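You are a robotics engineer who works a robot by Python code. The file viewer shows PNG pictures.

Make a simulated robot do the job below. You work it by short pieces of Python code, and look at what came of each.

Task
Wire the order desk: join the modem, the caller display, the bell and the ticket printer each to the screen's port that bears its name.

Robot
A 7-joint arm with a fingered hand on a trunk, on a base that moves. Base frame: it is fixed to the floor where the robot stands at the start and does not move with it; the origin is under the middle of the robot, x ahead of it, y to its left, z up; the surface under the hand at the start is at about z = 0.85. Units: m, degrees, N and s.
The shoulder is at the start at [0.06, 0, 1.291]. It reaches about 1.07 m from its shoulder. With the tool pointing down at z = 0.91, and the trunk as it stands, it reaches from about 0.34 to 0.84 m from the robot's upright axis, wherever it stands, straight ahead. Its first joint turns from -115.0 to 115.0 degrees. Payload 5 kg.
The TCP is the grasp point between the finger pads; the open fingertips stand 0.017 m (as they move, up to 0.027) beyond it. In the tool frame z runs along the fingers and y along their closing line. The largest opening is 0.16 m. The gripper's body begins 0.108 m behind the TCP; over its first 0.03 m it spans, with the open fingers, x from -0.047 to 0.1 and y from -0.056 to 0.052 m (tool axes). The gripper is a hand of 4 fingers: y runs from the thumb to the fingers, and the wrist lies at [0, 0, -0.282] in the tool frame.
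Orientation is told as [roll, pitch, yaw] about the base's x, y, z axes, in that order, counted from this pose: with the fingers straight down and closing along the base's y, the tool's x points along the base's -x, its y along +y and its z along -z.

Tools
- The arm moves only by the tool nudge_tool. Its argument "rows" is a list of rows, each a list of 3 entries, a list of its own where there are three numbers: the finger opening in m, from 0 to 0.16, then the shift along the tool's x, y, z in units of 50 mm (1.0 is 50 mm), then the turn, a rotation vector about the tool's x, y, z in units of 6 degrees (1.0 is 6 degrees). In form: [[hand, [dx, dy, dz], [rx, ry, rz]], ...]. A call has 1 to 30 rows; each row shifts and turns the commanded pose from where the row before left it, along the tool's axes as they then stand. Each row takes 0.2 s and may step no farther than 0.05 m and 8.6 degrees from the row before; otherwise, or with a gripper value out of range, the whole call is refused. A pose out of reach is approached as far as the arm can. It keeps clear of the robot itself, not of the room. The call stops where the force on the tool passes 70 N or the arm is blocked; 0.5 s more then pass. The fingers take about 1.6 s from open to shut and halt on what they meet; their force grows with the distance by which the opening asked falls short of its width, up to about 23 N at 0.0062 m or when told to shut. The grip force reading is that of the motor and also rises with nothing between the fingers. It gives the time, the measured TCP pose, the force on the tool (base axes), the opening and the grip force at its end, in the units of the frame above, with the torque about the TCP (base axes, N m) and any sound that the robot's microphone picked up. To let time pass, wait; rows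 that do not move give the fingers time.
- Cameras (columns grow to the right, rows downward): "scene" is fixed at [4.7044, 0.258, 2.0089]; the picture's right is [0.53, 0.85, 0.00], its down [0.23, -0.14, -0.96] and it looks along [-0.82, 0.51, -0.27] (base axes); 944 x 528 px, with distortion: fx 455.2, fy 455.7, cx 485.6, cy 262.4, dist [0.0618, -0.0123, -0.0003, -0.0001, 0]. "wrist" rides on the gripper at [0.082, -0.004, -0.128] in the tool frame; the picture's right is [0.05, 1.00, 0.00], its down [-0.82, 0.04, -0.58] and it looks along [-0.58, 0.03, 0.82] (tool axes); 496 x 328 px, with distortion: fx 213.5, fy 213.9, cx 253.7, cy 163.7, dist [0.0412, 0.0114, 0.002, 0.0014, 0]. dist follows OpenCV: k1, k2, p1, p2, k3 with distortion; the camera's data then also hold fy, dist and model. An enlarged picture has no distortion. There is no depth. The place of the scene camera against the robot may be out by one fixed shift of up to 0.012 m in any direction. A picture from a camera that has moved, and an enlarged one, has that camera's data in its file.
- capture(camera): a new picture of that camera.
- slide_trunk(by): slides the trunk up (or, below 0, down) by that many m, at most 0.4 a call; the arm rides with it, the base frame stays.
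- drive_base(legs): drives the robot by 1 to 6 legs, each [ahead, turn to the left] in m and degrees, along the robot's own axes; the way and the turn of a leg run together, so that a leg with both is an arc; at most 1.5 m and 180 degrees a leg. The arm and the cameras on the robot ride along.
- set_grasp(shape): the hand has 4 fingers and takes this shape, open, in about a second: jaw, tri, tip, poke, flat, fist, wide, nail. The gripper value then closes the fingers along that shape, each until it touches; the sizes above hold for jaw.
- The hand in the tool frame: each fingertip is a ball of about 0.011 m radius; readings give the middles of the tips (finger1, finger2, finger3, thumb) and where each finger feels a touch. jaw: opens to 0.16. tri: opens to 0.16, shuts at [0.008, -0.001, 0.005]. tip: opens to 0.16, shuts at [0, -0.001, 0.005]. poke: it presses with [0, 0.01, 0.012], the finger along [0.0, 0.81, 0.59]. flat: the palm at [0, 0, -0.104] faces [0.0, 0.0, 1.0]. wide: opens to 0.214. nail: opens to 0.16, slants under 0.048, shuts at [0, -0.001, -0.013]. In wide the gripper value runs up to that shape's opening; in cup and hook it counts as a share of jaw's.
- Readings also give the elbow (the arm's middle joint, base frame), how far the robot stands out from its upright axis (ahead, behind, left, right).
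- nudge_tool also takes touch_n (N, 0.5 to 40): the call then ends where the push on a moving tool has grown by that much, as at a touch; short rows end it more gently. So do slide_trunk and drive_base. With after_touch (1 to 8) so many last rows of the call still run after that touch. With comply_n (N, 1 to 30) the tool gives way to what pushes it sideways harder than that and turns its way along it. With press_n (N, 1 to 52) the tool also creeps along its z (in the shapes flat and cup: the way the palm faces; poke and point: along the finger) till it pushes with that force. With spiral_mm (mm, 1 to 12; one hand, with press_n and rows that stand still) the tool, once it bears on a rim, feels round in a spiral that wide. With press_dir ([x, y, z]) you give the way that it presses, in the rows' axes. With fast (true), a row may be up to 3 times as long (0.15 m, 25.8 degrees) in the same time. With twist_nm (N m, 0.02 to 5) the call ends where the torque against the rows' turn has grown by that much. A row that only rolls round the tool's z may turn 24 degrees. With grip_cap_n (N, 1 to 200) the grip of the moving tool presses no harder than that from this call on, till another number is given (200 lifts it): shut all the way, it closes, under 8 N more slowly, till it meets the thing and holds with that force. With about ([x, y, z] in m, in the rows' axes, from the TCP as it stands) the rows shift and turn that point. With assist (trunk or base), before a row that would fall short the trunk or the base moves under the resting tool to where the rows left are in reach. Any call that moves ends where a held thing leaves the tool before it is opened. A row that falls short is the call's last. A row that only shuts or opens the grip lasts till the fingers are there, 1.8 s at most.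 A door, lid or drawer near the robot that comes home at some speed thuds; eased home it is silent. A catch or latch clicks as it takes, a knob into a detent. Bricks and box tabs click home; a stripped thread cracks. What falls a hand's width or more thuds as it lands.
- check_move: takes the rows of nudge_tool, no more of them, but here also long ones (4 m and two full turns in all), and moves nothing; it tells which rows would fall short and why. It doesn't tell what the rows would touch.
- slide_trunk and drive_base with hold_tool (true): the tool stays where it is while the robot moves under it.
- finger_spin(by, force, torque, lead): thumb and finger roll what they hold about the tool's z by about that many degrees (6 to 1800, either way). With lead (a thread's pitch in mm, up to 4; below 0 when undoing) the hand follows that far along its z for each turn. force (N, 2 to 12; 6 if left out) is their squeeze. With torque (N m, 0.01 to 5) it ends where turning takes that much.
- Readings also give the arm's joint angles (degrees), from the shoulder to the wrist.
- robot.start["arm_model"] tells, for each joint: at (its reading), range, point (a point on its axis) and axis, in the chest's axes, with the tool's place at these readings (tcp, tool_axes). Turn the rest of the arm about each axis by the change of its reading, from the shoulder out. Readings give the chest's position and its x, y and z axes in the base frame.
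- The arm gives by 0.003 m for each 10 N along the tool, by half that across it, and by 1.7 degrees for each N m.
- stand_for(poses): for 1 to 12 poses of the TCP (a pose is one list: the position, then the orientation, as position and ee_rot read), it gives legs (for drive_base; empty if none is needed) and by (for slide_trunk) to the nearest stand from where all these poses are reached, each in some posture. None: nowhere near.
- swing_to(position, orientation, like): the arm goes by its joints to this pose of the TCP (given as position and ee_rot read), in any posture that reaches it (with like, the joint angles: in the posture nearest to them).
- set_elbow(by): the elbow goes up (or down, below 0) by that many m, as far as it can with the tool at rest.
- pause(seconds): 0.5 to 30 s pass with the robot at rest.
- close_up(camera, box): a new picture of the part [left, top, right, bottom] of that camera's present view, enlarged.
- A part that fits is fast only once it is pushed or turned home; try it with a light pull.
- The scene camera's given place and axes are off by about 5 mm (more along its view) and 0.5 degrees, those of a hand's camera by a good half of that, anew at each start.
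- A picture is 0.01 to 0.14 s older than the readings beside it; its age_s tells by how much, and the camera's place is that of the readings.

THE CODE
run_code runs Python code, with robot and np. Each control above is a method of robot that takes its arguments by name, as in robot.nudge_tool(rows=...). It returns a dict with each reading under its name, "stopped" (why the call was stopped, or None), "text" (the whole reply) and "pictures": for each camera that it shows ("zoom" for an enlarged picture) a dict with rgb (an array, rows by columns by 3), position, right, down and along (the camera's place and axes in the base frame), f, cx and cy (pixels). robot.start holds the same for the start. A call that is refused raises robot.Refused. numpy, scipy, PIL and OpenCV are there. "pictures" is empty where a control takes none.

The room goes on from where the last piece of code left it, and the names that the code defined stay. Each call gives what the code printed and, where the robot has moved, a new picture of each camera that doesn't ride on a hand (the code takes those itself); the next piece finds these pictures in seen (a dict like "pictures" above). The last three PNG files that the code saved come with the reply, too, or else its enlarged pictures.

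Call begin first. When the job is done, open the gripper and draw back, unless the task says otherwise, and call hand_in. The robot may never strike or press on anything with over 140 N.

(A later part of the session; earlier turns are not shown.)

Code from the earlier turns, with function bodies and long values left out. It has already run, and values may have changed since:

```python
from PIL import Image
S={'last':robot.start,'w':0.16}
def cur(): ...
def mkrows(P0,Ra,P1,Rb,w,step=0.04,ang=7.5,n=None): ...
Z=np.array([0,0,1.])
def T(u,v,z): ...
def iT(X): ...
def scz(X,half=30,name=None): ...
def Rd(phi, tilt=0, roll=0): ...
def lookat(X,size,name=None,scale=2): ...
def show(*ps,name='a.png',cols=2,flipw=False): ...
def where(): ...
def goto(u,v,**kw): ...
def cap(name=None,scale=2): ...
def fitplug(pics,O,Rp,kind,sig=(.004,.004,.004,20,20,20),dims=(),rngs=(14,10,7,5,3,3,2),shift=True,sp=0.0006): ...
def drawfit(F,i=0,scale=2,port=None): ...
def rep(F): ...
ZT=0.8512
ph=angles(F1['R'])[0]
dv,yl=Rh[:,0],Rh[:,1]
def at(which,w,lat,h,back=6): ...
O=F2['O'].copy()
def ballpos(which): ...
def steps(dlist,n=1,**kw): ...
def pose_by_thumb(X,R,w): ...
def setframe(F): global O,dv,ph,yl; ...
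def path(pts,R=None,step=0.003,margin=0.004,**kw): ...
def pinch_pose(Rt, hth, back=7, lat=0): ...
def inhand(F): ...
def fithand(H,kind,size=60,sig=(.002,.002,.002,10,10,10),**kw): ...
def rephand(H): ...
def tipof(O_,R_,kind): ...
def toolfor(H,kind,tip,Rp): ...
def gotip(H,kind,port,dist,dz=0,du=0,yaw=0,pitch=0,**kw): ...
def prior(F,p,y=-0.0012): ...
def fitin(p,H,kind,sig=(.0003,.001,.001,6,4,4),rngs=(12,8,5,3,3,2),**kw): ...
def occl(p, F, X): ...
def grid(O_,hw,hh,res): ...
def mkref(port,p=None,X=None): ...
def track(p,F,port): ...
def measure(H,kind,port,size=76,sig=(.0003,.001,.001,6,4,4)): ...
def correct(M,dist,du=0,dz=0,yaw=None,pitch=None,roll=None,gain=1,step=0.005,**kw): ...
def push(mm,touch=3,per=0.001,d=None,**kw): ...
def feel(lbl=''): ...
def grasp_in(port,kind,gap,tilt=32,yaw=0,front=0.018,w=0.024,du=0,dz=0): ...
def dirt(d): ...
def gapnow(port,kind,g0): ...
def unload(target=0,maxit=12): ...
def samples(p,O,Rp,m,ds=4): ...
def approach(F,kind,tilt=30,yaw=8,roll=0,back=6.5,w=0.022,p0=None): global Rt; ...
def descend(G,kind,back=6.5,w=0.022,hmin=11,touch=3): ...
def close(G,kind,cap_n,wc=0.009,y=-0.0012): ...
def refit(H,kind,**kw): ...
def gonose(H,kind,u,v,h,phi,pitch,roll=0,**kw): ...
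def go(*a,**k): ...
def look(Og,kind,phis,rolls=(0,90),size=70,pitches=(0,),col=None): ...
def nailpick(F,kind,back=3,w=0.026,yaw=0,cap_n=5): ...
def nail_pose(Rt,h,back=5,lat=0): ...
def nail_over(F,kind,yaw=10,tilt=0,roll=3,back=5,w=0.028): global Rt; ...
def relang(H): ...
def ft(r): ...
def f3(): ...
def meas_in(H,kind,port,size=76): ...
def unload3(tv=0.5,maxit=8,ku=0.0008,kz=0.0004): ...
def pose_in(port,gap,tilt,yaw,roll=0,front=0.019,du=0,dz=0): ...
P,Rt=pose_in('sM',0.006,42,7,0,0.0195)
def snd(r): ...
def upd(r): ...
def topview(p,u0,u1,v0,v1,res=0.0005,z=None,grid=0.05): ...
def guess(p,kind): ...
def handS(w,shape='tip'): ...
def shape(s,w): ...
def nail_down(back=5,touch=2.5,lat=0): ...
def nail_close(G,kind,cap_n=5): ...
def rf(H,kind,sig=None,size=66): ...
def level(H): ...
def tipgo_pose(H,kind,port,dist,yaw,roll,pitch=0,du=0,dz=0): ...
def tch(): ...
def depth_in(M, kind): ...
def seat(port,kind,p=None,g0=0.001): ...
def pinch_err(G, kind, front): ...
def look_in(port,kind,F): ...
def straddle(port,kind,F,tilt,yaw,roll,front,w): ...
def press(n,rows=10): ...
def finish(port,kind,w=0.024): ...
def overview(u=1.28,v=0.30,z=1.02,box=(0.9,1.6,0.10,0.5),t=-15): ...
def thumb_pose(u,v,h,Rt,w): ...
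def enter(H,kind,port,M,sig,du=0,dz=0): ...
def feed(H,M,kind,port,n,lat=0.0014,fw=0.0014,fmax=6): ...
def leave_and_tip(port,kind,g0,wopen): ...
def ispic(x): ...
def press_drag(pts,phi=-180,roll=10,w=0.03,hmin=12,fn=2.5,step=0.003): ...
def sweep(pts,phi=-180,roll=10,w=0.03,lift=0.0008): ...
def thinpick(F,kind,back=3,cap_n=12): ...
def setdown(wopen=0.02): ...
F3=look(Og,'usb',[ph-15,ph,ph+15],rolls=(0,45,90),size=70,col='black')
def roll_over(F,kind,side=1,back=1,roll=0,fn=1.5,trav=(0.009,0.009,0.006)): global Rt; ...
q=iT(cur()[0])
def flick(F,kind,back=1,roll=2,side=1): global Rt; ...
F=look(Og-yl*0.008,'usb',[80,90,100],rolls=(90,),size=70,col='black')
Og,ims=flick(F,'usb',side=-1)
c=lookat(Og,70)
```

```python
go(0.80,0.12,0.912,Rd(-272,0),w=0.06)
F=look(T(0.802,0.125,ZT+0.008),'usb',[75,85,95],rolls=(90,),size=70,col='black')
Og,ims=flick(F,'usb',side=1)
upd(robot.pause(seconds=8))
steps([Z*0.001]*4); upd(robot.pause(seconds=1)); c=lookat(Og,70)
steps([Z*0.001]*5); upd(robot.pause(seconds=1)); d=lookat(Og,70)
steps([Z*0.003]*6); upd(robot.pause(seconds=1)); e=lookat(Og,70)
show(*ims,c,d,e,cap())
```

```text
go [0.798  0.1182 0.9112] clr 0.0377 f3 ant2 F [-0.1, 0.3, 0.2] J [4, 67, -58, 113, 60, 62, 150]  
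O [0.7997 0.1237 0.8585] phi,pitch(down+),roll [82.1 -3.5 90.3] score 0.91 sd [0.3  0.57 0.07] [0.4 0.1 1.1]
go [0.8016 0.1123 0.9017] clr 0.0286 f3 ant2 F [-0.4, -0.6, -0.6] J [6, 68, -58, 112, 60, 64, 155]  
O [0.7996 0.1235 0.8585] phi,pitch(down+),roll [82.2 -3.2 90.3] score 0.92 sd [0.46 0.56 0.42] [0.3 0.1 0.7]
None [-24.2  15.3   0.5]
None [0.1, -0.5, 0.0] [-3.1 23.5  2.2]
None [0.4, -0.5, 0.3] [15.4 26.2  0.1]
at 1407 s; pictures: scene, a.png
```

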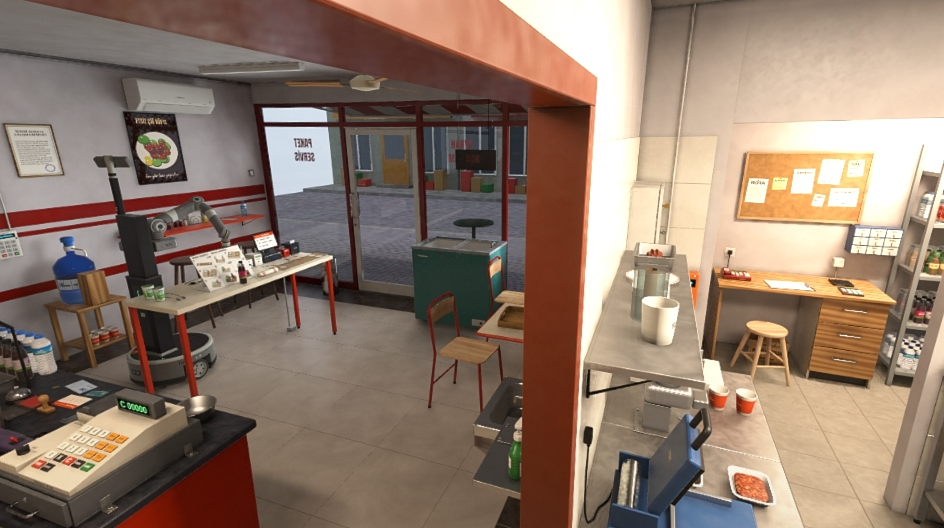

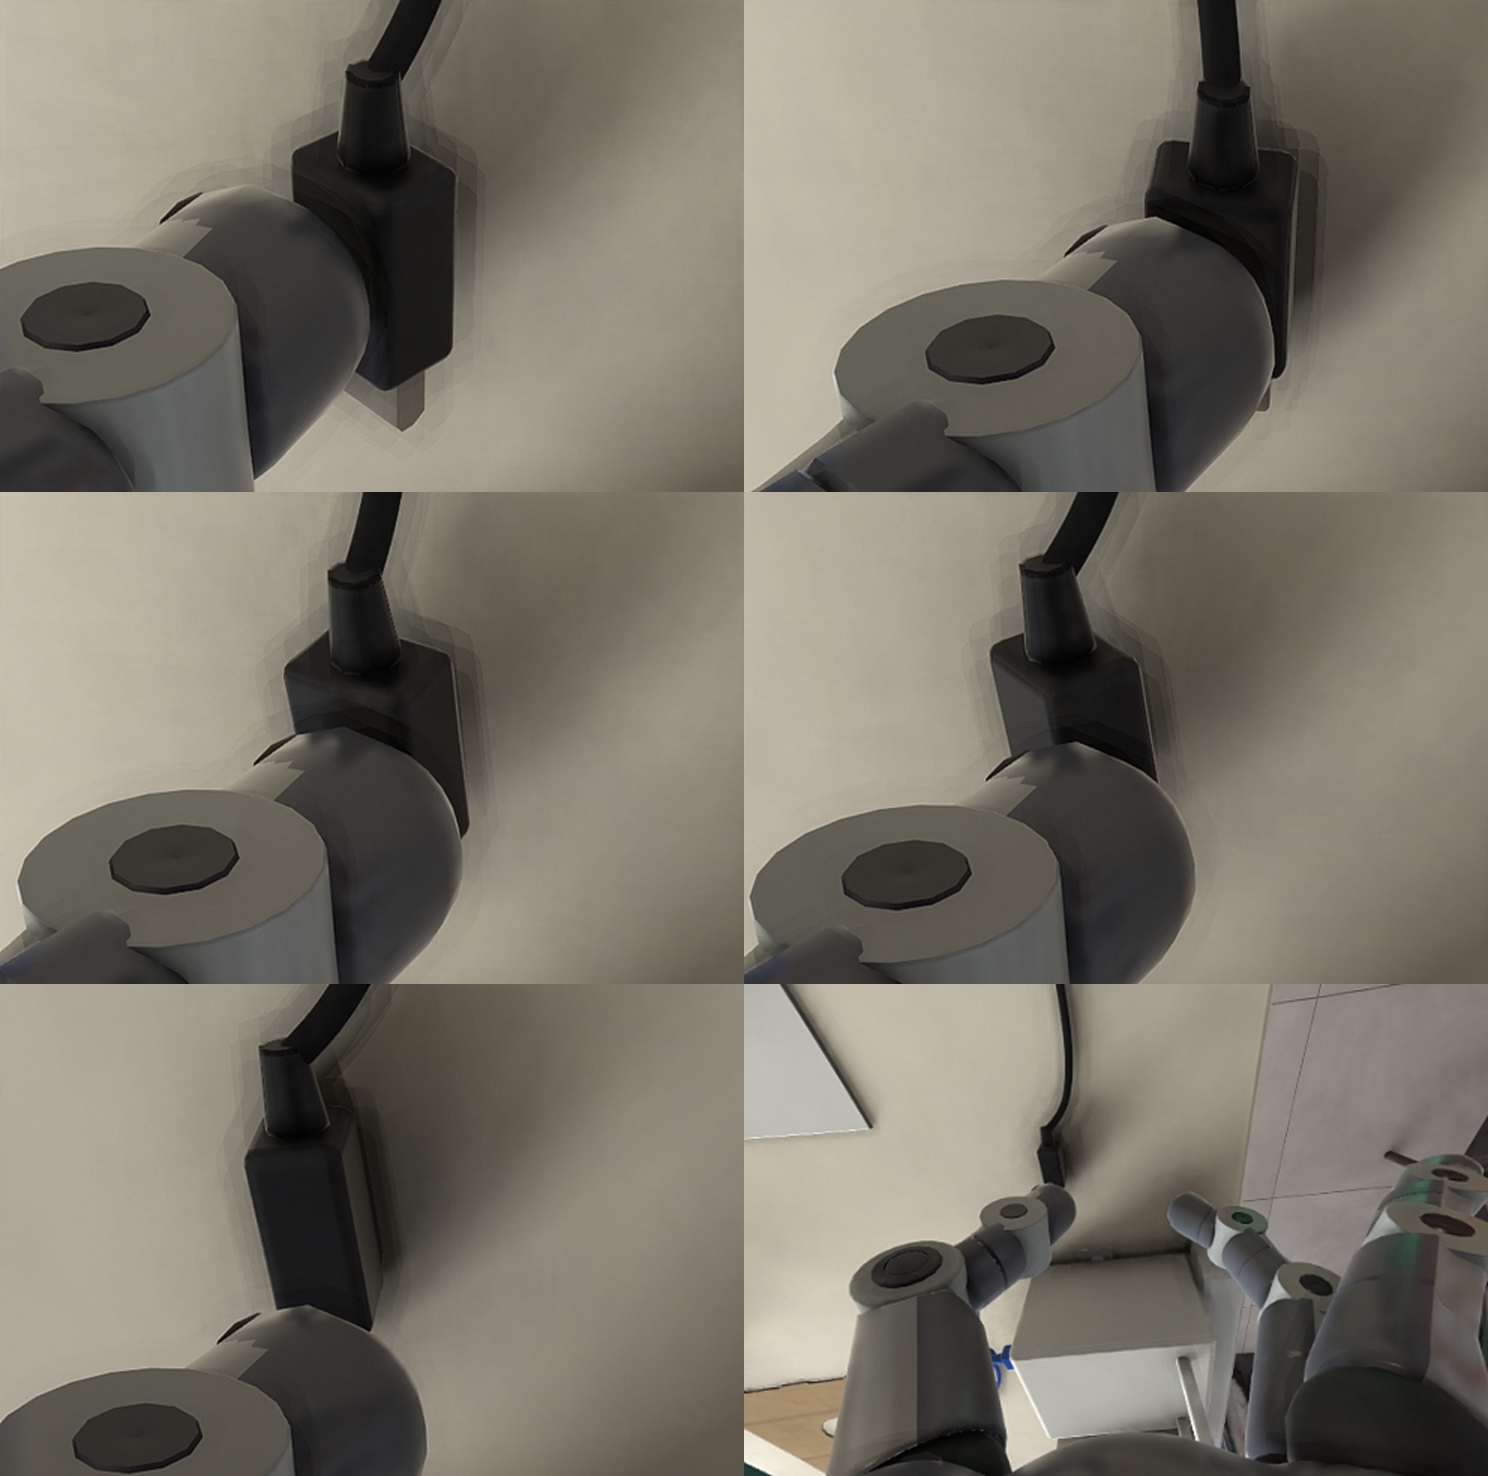

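```python
go(0.78,0.12,0.97,Rd(-225,0),w=0.05); go(0.78,0.12,1.15,Rd(-180,0))
goto(0.80,-0.264,hold_tool=True)
print(robot.start['arm_model'] and [ (j['range']) for j in robot.start['arm_model']['joints']] if 'joints' in robot.start['arm_model'] else robot.start['arm_model'].keys())
def chkto(P1,R1):
    P,R=cur(); return robot.check_move(rows=mkrows(P,R,P1,R1,0.01,n=20))['text']
for (u,v,z,t) in((0.80,0.12,1.62,0),(0.9,0.26,1.62,0),(0.9,0.26,1.58,0)):
    print(u,v,z,chkto(T(u,v,z),Rd(-180,t))[:500])
print(S['last']['trunk travel left (down, up)'])
```

```text
go [0.7786 0.1194 0.9701] clr 0.0279 palm ant2 F [-0.5, 0.5, 0.6] J [8, 53, -55, 116, 48, 55, 109]  
go [0.7804 0.1205 1.1505] clr 0.0423 cam sign7 F [0.5, -0.1, -0.1] J [2, 29, -63, 113, 13, 67, 82]  
legs [[0.371, 0.0]] None
TCP uvz [0.7853 0.1184 1.1492] robot uv [ 0.8035 -0.2647] hd 127.9
dict_keys(['at', 'range', 'point', 'axis', 'slides', 'tcp', 'tool_axes'])
0.8 0.12 1.62 would fall short: row 20 (row 20: joint 6 at its end (1 is at the shoulder); short by 0.01 m and 0.0 degrees; the last pose is in reach with the trunk moved by 0.05 m; with assist the robot looks for a place from which the rows are in reach)
fingertips at the last pose, as now bent (base frame): [[0.342, 0.349, 1.632], [0.266, 0.4, 1.614], [0.294, 0.312, 1.633], [0.223, 0.458, 1.616]]
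0.9 0.26 1.62 would fall short: row 18, 19, 20 (row 18: joint 6 at its end (1 is at the shoulder); short by 0.005 m and 0.0 degrees; no clear posture reaches the last pose from here; it does with the tool turned by [30.0, -4.0, 0.0] degrees about the base axes; with assist the robot looks for a place from which the rows are in reach)
fingertips at the last pose, as now bent (base frame): [[0.394, 0.513, 1.633], [0.319, 0.563, 1.615], [0.347, 0.476, 1.634], [0.275, 0.622, 1.617]]
0.9 0.26 1.58 would fall short: row 20 (row 20: joint 6 at its end (1 is at the shoulder); short by 0.02 m and 0.0 degrees; the last pose is in reach with the trunk moved by 0.05 m; with assist the robot looks for a place from which the rows are in reach)
fingertips at the last pose, as now bent (base frame): [[0.394, 0.512, 1.593], [0.319, 0.563, 1.575], [0.347, 0.476, 1.594], [0.275, 0.622, 1.577]]
[-0.898, 0.092]
at 1419 s; pictures: scene
```

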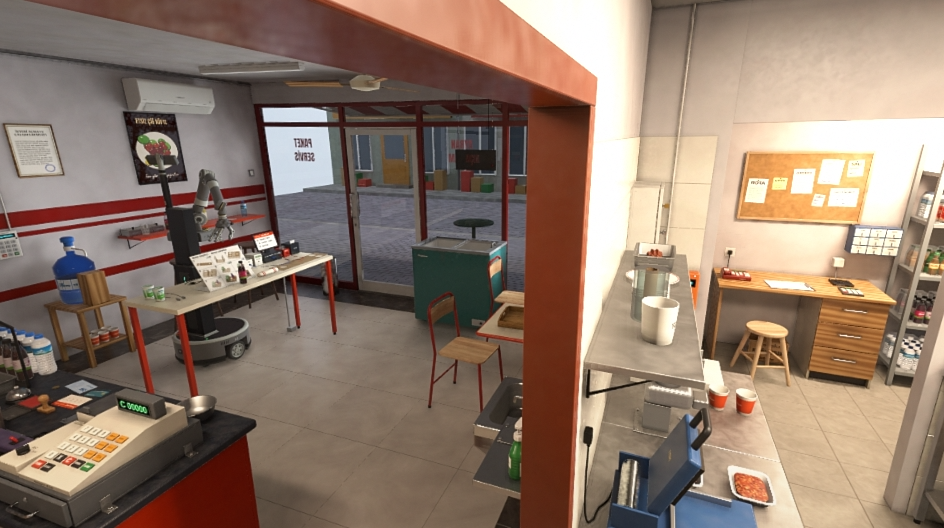

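```python
import inspect
a=cap(); b=scz(T(0.8,0.25,0.9),70)
show(a,b)
where(); print(S['last']['text'])
```

```text
TCP uvz [0.7853 0.1184 1.1492] robot uv [ 0.8035 -0.2647] hd 127.9
t: 1419.0
position: [0.2524, 0.416, 1.1492]
ee_rot: [-0.1, -0.2, -143.0]
contact_force: [-2.1, -0.3, -1.0]
ft_torque: [0.04, -0.03, 0.02]
width: 0.0506
gripper_force: 0.1
shape: tip
fingertips: [[0.0303, 0.1219, -0.0121], [0.0002, 0.0362, 0.006], [-0.0304, 0.1231, -0.0123], [-0.0002, -0.037, 0.0039]]
joint angles: [36.2, 15.6, -72.5, 127.3, 4.1, 58.1, 44.1]
elbow: [-0.067, 0.3694, 1.6575]
trunk travel left (down, up): [-0.898, 0.092]
robot x, y, heading: [-0.0651, 0.2009, 127.9]
stands out: [0.302, 0.302, 0.345, 0.489]
chest position: [-0.0651, 0.2015, 1.2893]
chest axes: [[-0.6122, 0.7907, 0.0001], [-0.7907, -0.6122, 0.0], [0.0001, 0.0, 1.0]]
at 1419 s; pictures: a.png
```

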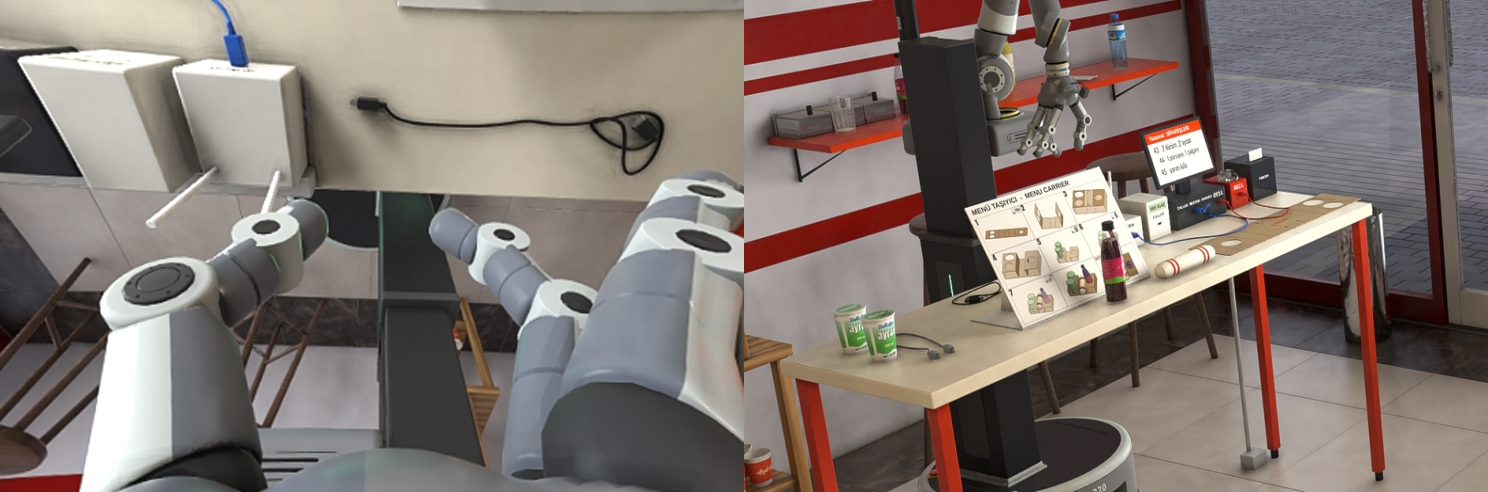

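```python
go(0.80,0.115,1.05,Rd(-270+0,0),w=0.03)
upd(robot.pause(seconds=0.5)); a=cap(); 
Image.fromarray(topview(a,0.3,0.9,0.0,0.25,res=0.0005)).save('t.png')
show(a,lookat(T(0.80,0.115,0.86),70))
```

```text
go [0.8005 0.116  1.0519] clr 0.0496 thumb sign7 F [-0.1, 0.1, -0.3] J [37, 45, -75, 132, 43, 62, 102]
at 1422 s; pictures: scene, t.png, a.png
```

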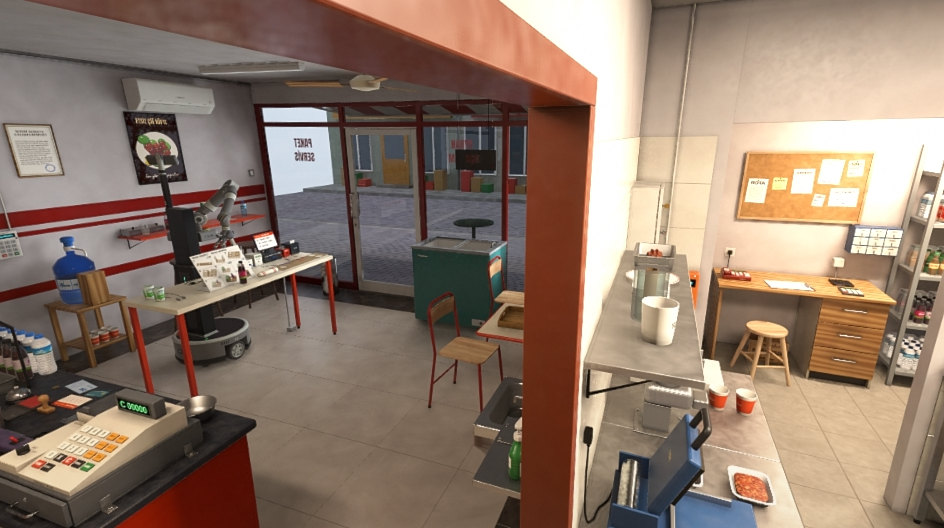

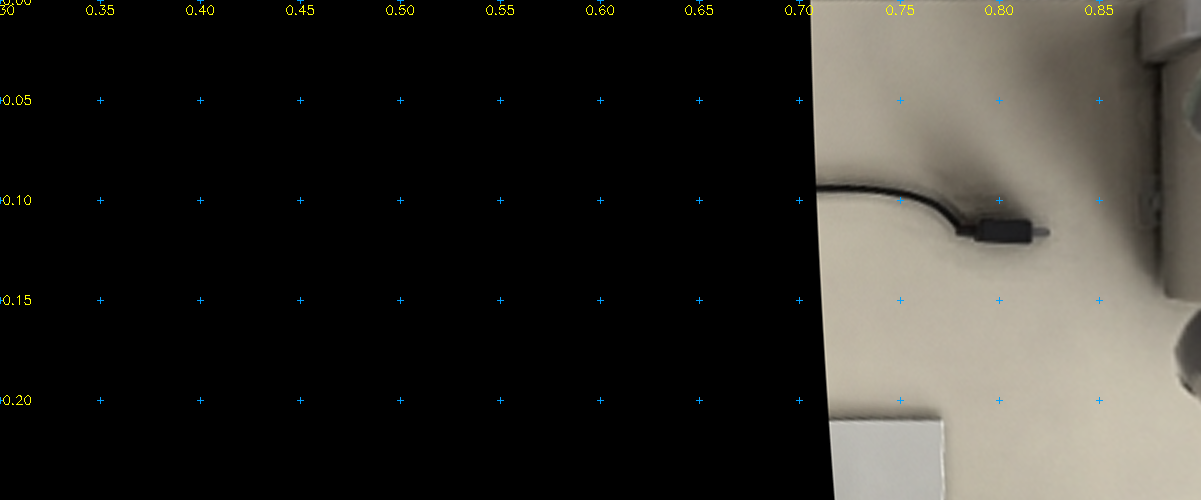

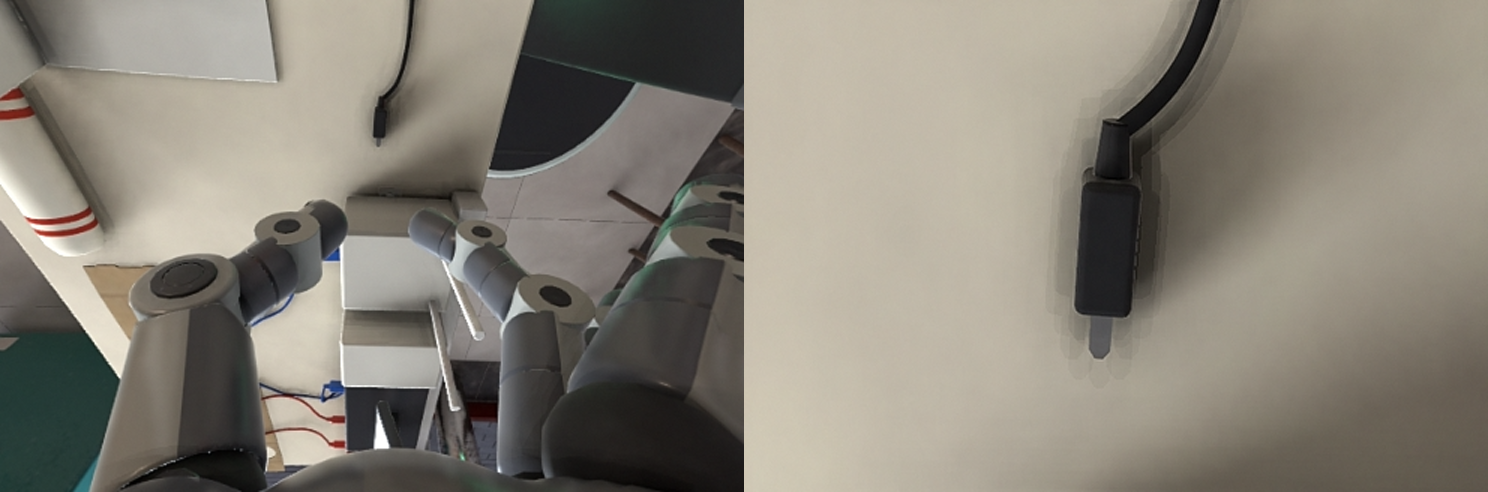

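```python
go(0.80,0.115,0.93,Rd(-270,0),w=0.03,margin=0.004)
F=look(T(0.802,0.116,ZT+0.008),'usb',(88,92),rolls=(90,),col='black')
G=thinpick(F,'usb')
show(drawfit(F),drawfit(G),lookat(O,70),cap())
```

```text
go [0.7978 0.1129 0.9302] clr 0.0399 f3 ant2 F [-0.6, 0.3, -0.2] J [48, 57, -57, 132, 67, 52, 91]  
O [0.7994 0.1149 0.8581] phi,pitch(down+),roll [88.3 -3.4 90. ] score 0.91 sd [0.37 0.73 0.04] [0.5 0.1 1.3]
go [0.7986 0.1149 0.896 ] clr 0.0417 f3 ant2 F [0.0, 0.5, 0.8] J [51, 61, -53, 130, 73, 52, 89]  
O [0.7996 0.1149 0.8583] phi,pitch(down+),roll [88.2 -3.5 90.1] score 0.90 sd [0.46 0.58 0.42] [0.3 0.1 0.8]
go [0.7966 0.1156 0.8778] clr 0.0405 f3 ant2 F [-1.0, -0.4, 0.5] J [53, 63, -51, 129, 76, 52, 87]  
 [0.2, 0.6, 0.2] None [-20.9  14.8   2.7] [20.  12.5  2.8]
w 0.0088 g 12.3 f1 [29.4, 103.4, 2.6] f2 [0.0, 13.8, 5.9] f3 [-29.8, 95.6, 3.0] th [-0.7, -15.9, 3.4] [None, [1, 6, 6], None, [-1, -6, 4]]
at 1432 s; pictures: scene, a.png
```

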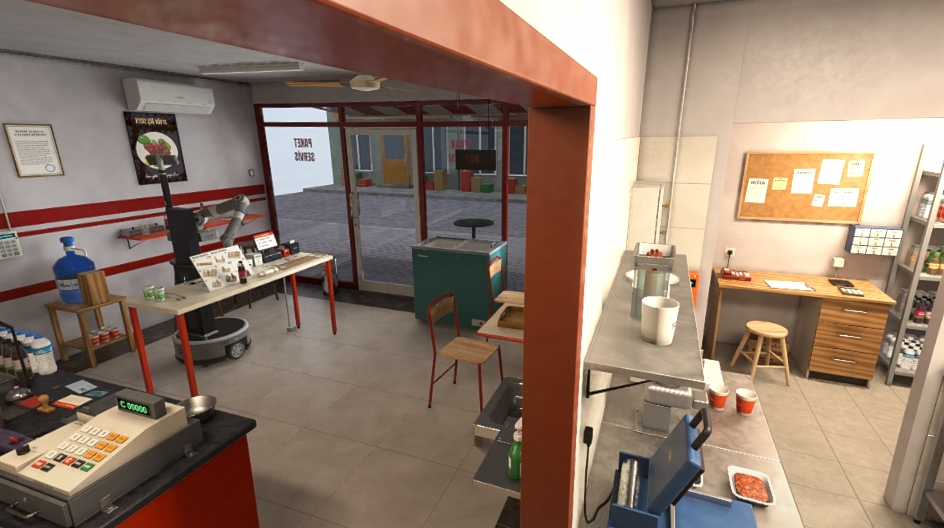

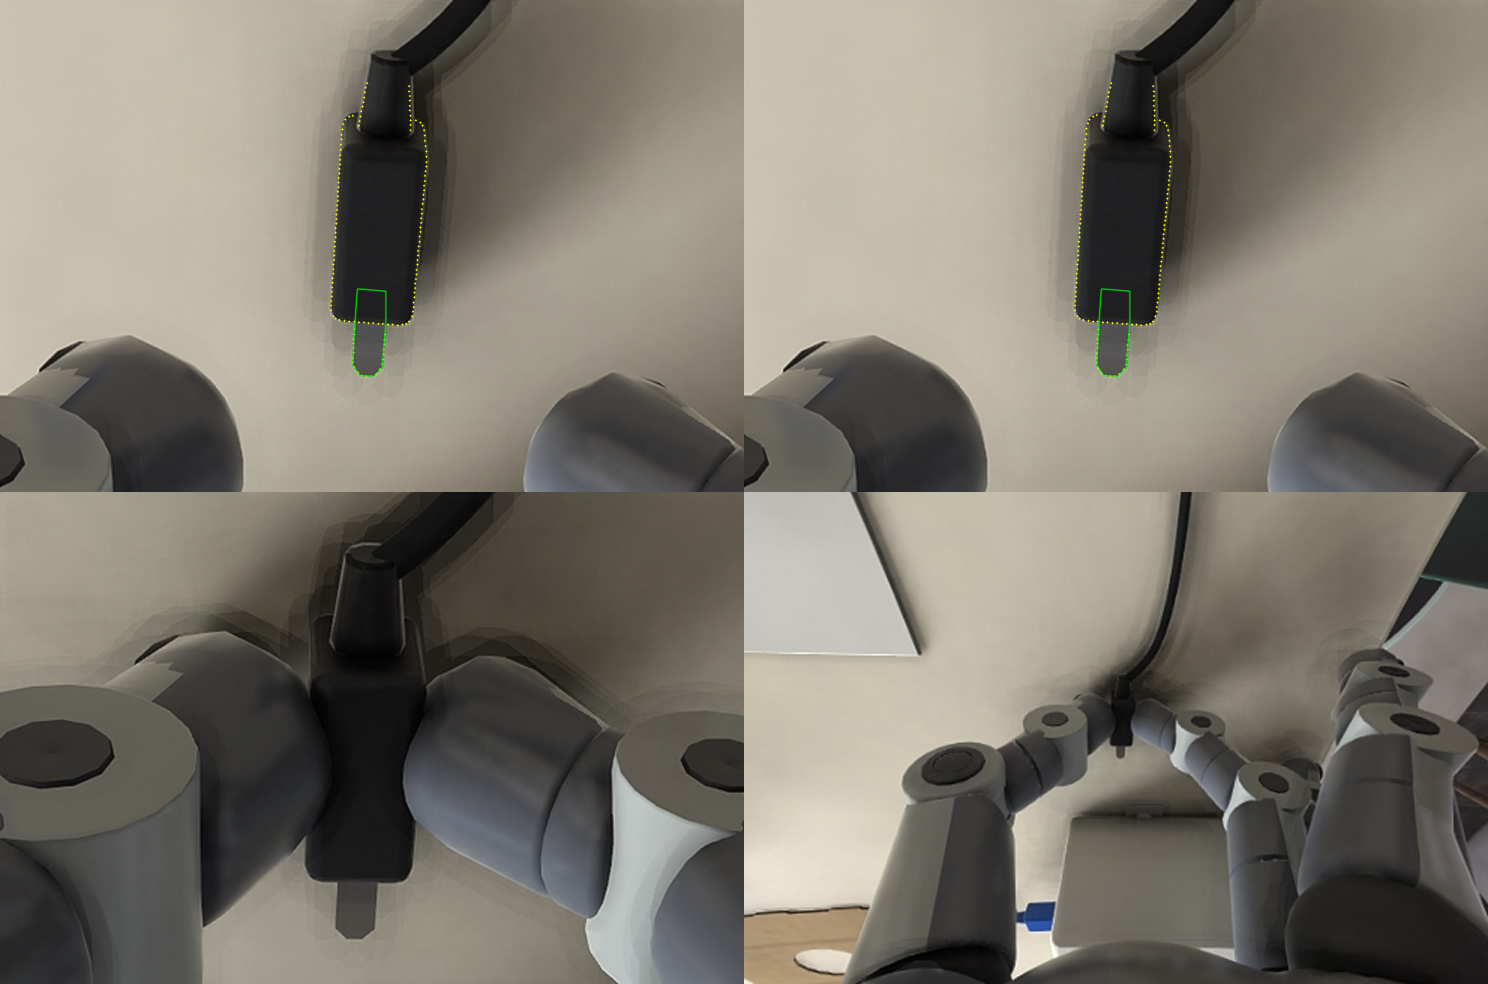

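```python
steps([Z*0.003]*10); print(tch(),S['last']['width'])
go(0.785,0.115,1.0,step=0.01,margin=0.003); 
go(0.785,0.115,1.16,step=0.012,margin=0.003); print(tch(),S['last']['width'])
go(0.785,0.115,1.20,Rd(-225),step=0.012,ang=3,margin=0.003); go(0.785,0.115,1.26,Rd(-180),step=0.012,ang=3,margin=0.003); print(tch(),S['last']['width'])
show(cap(),scz(T(0.7,0.12,1.05),60))
```

```text
[None, [0, 6, 6], None, [0, -6, 4]] 0.0088
go [0.7877 0.1128 1.0003] clr 0.0435 f3 ant2 F [0.1, 1.0, 0.3] J [44, 49, -67, 133, 53, 57, 98]  
go [0.7833 0.1123 1.1601] clr 0.0508 f3 ant2 F [0.1, 0.0, -0.4] J [27, 38, -93, 128, 23, 74, 108]  
[None, [1, 6, 6], None, [1, -6, 4]] 0.0087
go [0.7859 0.117  1.1998] clr 0.1021 thumb sign7 F [0.0, -0.2, -0.9] J [20, 22, -94, 124, 6, 70, 79]  
go [0.7839 0.115  1.2603] clr 0.1344 thumb sign7 F [0.8, 0.5, -0.6] J [0, 12, -110, 119, -9, 77, 44]  
[None, [0, 6, 7], None, [0, -6, 3]] 0.0087
at 1447 s; pictures: scene, a.png
```

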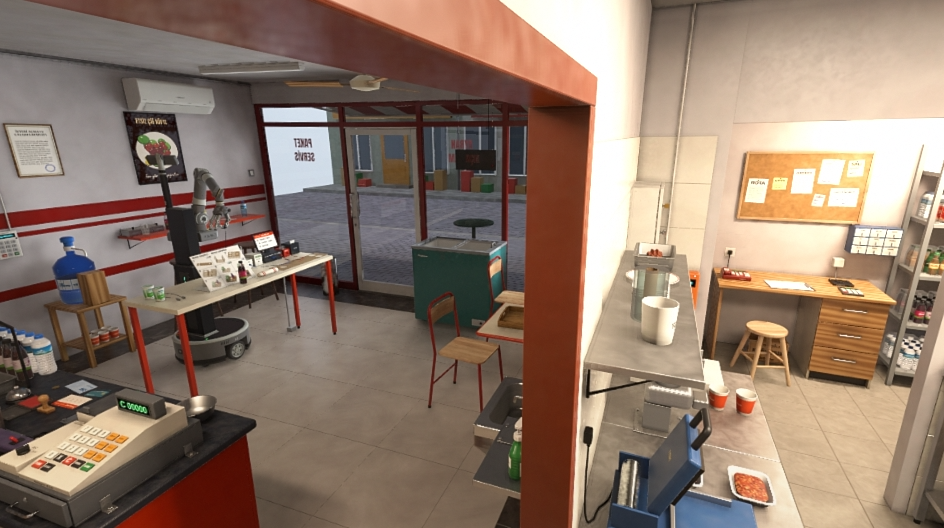

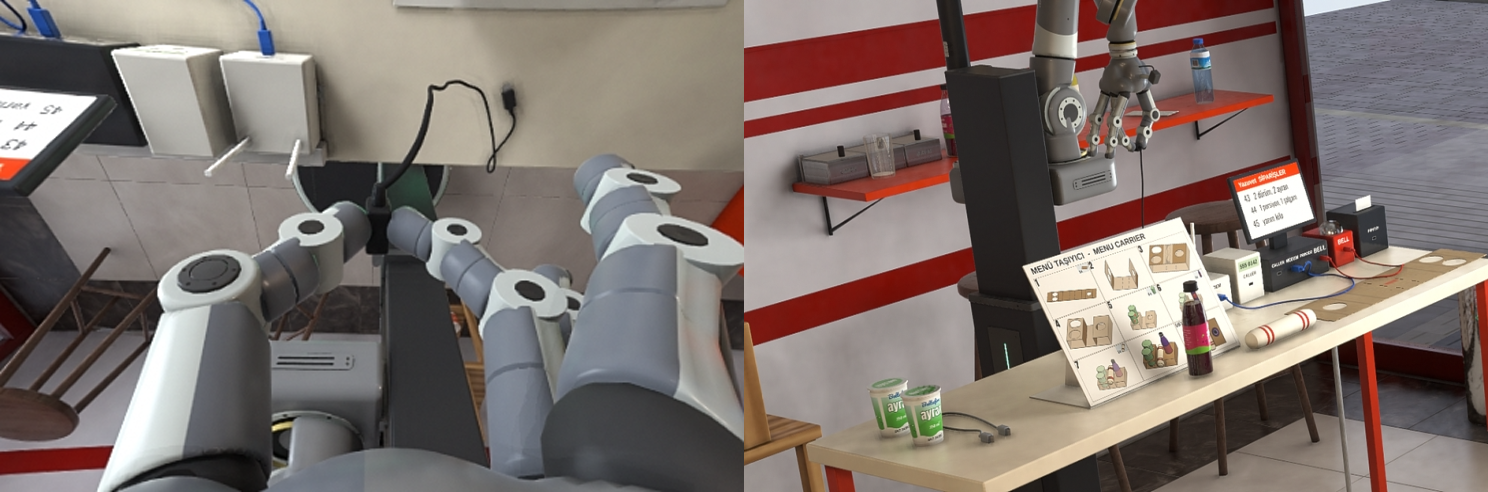

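```python
go(0.80,0.14,1.40,step=0.012,margin=0.003); a=cap()
print(S['last']['trunk travel left (down, up)'])
upd(robot.slide_trunk(by=0.08)); where(); print(tch(),S['last']['trunk travel left (down, up)'])
b=cap()
show(a,b,lookat(T(0.76,0.12,0.87),100),scz(T(0.8,0.12,1.2),70))
```

```text
go [0.8005 0.1411 1.4013] clr 0.1701 f1 sign7 F [-0.1, -1.1, -0.4] J [-2, 12, -113, 99, -21, 104, 37]  
[-0.898, 0.092]
TCP uvz [0.8023 0.14   1.4787] robot uv [ 0.8035 -0.2647] hd 127.8
[None, [0, 7, 6], None, [0, -6, 4]] [-0.978, 0.012]
at 1453 s; pictures: scene, a.png
```

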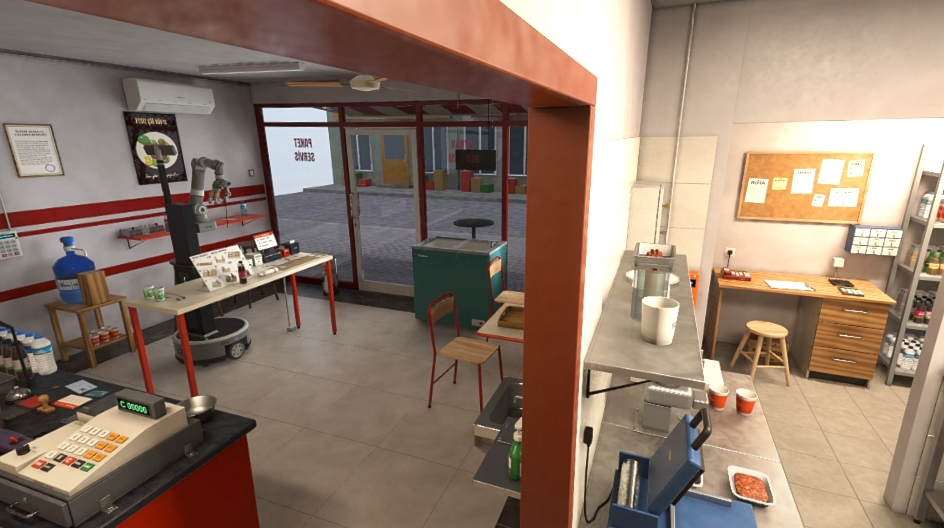

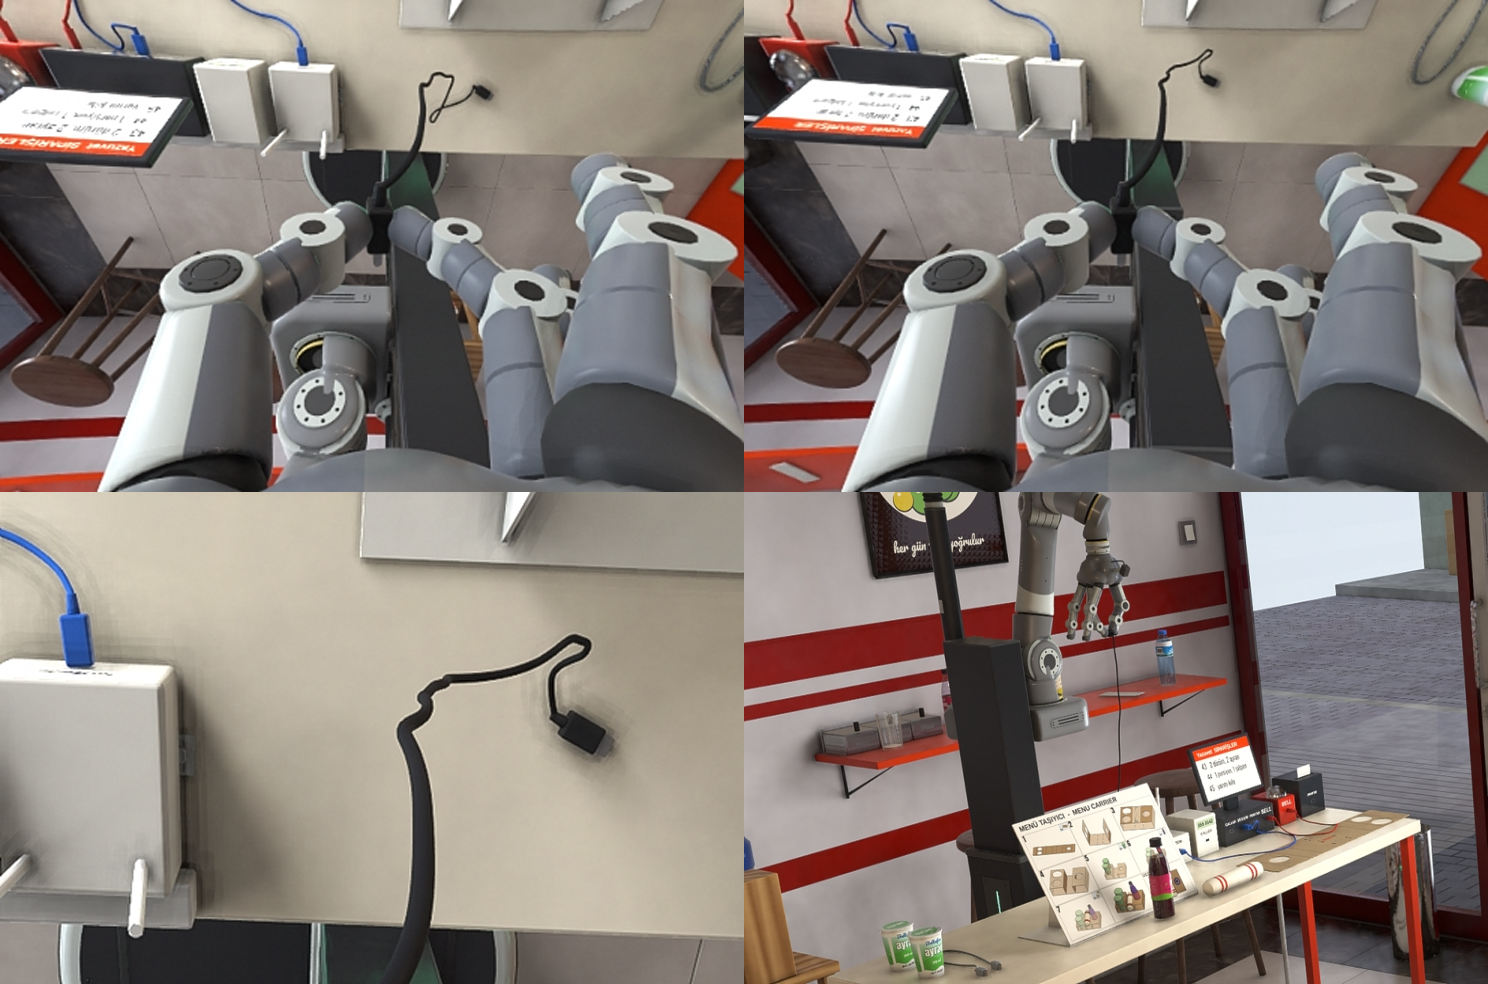

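```python
print(chkto(T(0.81,0.14,1.64),Rd(-180)))
go(0.81,0.14,1.56,step=0.008,margin=0.003); a=lookat(T(0.76,0.14,0.87),90)
go(0.815,0.14,1.62,step=0.008,margin=0.003); upd(robot.pause(seconds=2)); b=lookat(T(0.78,0.14,0.87),90)
show(a,b,cap(),scz(T(0.8,0.12,1.2),70)); print(tch())
```

```text
every row is in reach
fingertips at the last pose, as now bent (base frame): [[0.337, 0.391, 1.636], [0.264, 0.437, 1.634], [0.288, 0.355, 1.637], [0.246, 0.461, 1.638]]
go [0.8096 0.1413 1.5597] clr 0.3636 f1 sign7 F [-0.3, 0.6, 0.2] J [-1, 10, -110, 86, -32, 120, 32]  
go [0.8145 0.1396 1.6223] clr 0.4426 f1 sign7 F [0.4, 0.2, -1.1] J [-2, 0, -100, 74, -50, 135, 34]  
[None, [0, 6, 6], None, [0, -6, 4]]
at 1461 s; pictures: scene, a.png
```

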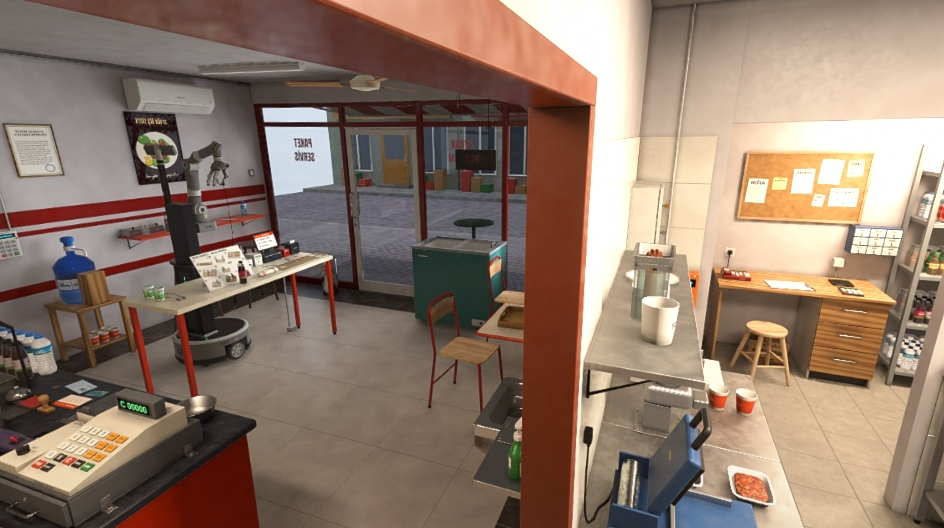

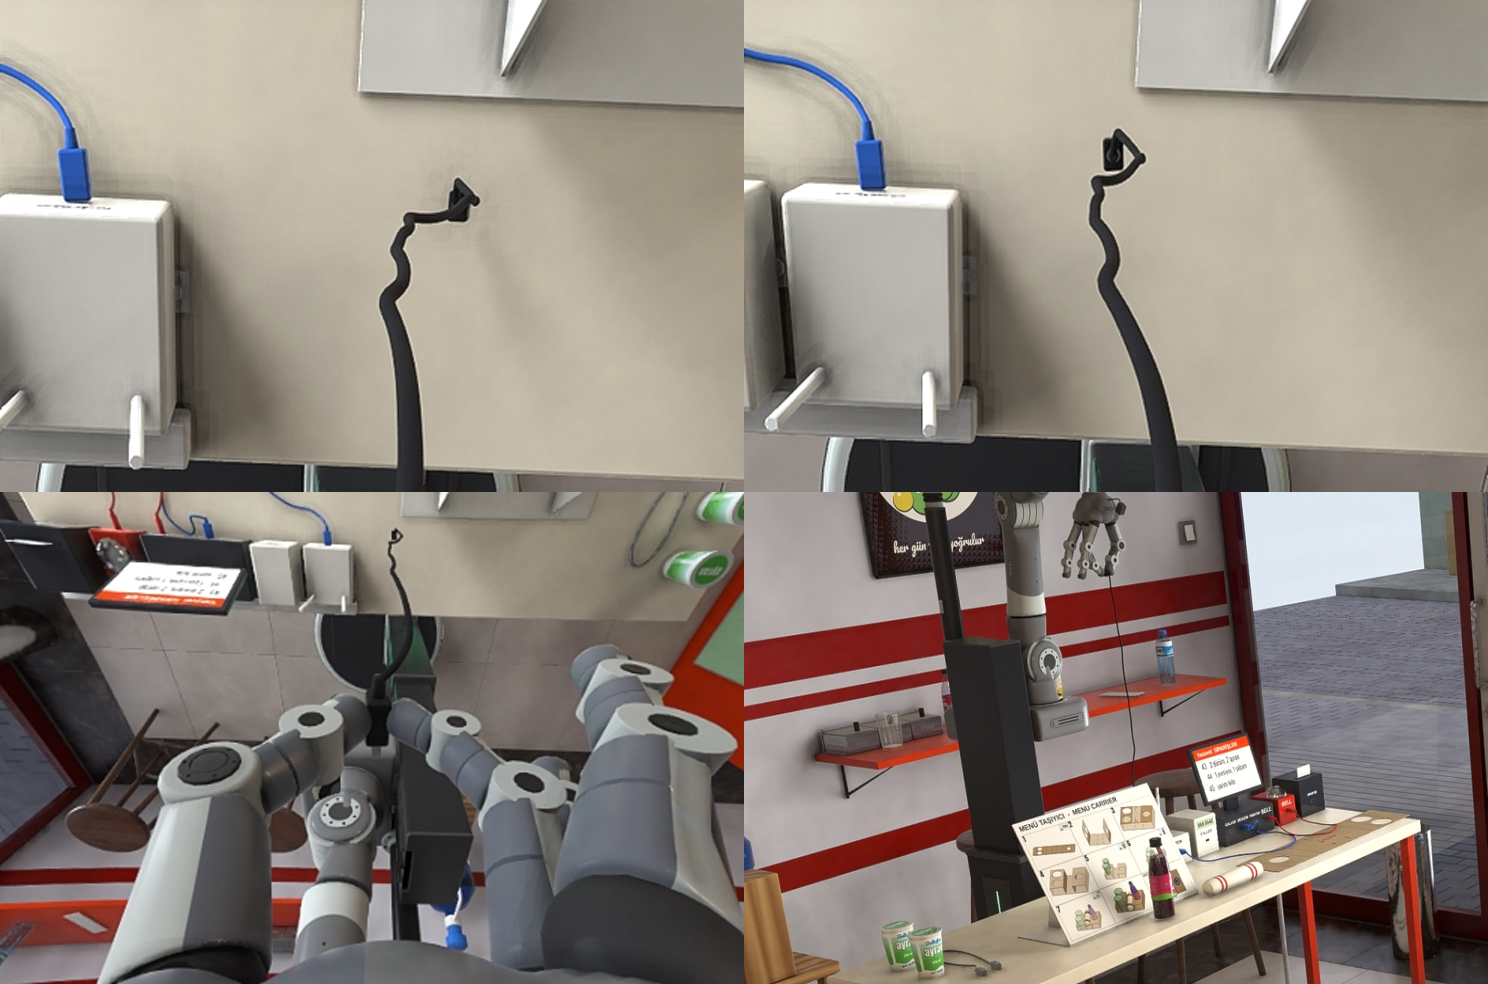

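```python
print(chkto(T(0.85,0.24,1.585),Rd(-180)))
go(0.845,0.16,1.60,step=0.006,margin=0.003)
go(0.85,0.235,1.585,step=0.005,margin=0.003)
go(0.92,0.24,1.585,step=0.005,margin=0.003); upd(robot.pause(seconds=2))
show(cap(),scz(T(0.92,0.25,0.95),30)); print(tch())
```

```text
every row is in reach
fingertips at the last pose, as now bent (base frame): [[0.392, 0.483, 1.578], [0.318, 0.531, 1.577], [0.343, 0.448, 1.579], [0.301, 0.554, 1.58]]
go [0.846  0.16   1.5977] clr 0.471 f1 sign7 F [0.2, -0.1, 0.5] J [-13, -7, -98, 76, -54, 129, 48]  
go [0.85   0.2351 1.5863] clr 0.4521 f1 sign7 F [0.3, 0.0, 0.2] J [-52, -18, -130, 63, -63, 132, 50]  
go [0.919  0.241  1.5836] clr 0.4528 f1 sign7 F [0.5, 0.1, 0.1] J [-66, -18, -137, 62, -61, 132, 57]  
[None, [0, 5, 6], None, [0, -6, 3]]
at 1473 s; pictures: scene, a.png
```

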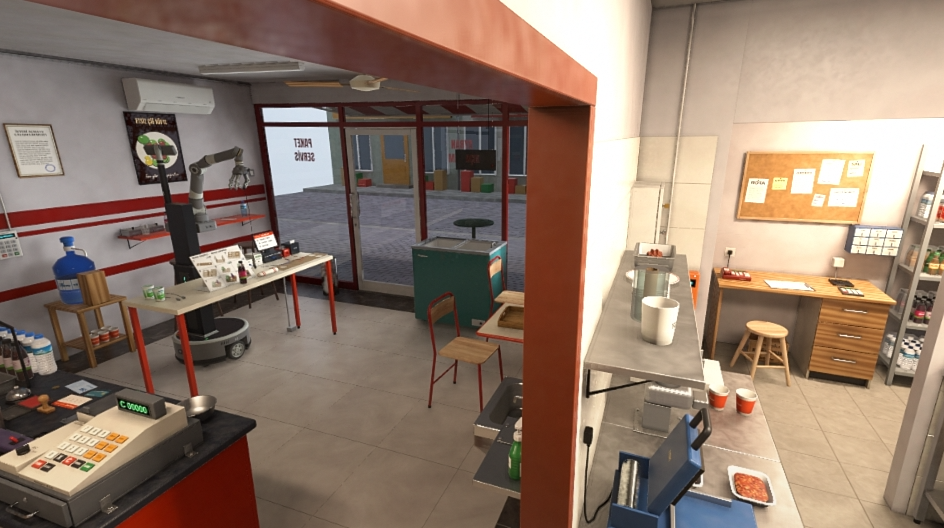

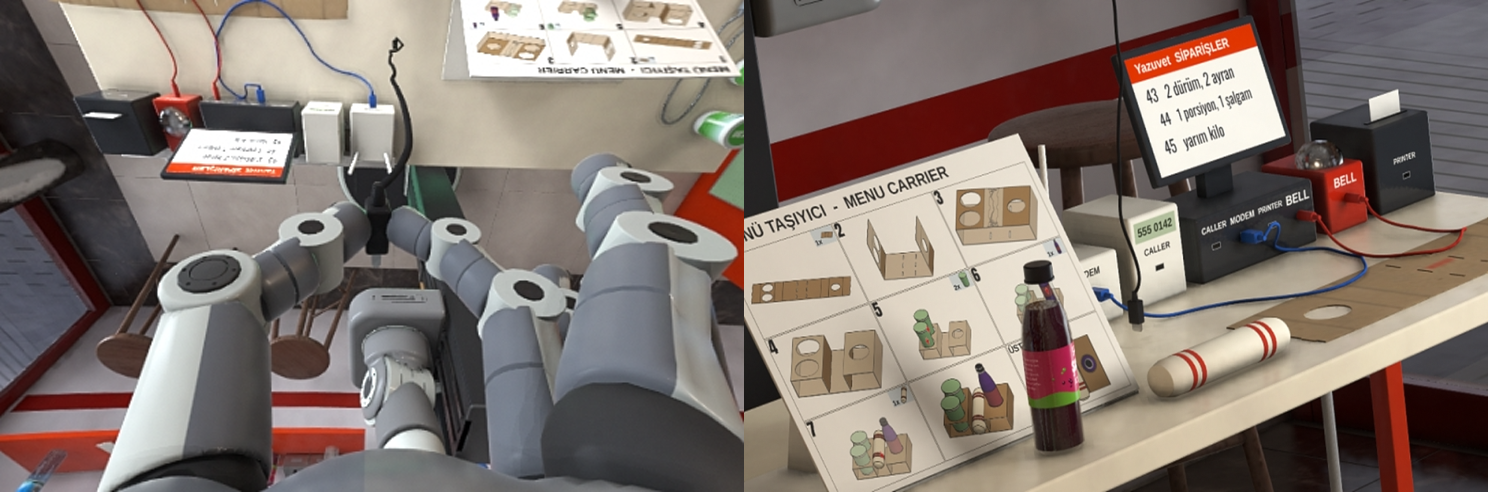

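```python
go(0.925,0.24,1.56,step=0.005,margin=0.003)
go(0.99,0.245,1.515,step=0.005,margin=0.003); a=lookat(T(0.92,0.27,0.86),70)
go(1.05,0.27,1.44,step=0.007,margin=0.003); upd(robot.pause(seconds=1)); b=lookat(T(0.92,0.27,0.86),70)
show(a,b,cap(),scz(T(0.96,0.25,0.95),30)); print(tch())
```

```text
go [0.9264 0.2402 1.5599] clr 0.4295 f1 sign7 F [-0.1, -0.5, -1.1] J [-64, -17, -136, 67, -56, 125, 62]  
go [0.9887 0.245  1.5164] clr 0.3976 f1 sign7 F [0.0, -0.2, -0.8] J [-72, -18, -137, 72, -51, 116, 75]  
go [1.0141 0.2511 1.4841] clr 0.3508 f3 sign7 F [0.3, 0.1, -0.5] J [-80, -18, -146, 75, -45, 109, 79]  SHORT 0.0599 0.4
Traceback (most recent call last):
  File "code191", line 3, in <module>
    go(1.05,0.27,1.44,step=0.007,margin=0.003); upd(robot.pause(seconds=1)); b=lookat(T(0.92,0.27,0.86),70)
    ~~^^^^^^^^^^^^^^^^^^^^^^^^^^^^^^^^^^^^^^^^
  File "code82", line 4, in go
    r=_go(*a,**k)
  File "code33", line 64, in go
    if (err>0.02 or ea>5) and not r['stopped']: raise Exception('fell short')
                                                ^^^^^^^^^^^^^^^^^^^^^^^^^^^^^
Exception: fell short
at 1481 s; pictures: scene, 1628_zoom.png
```

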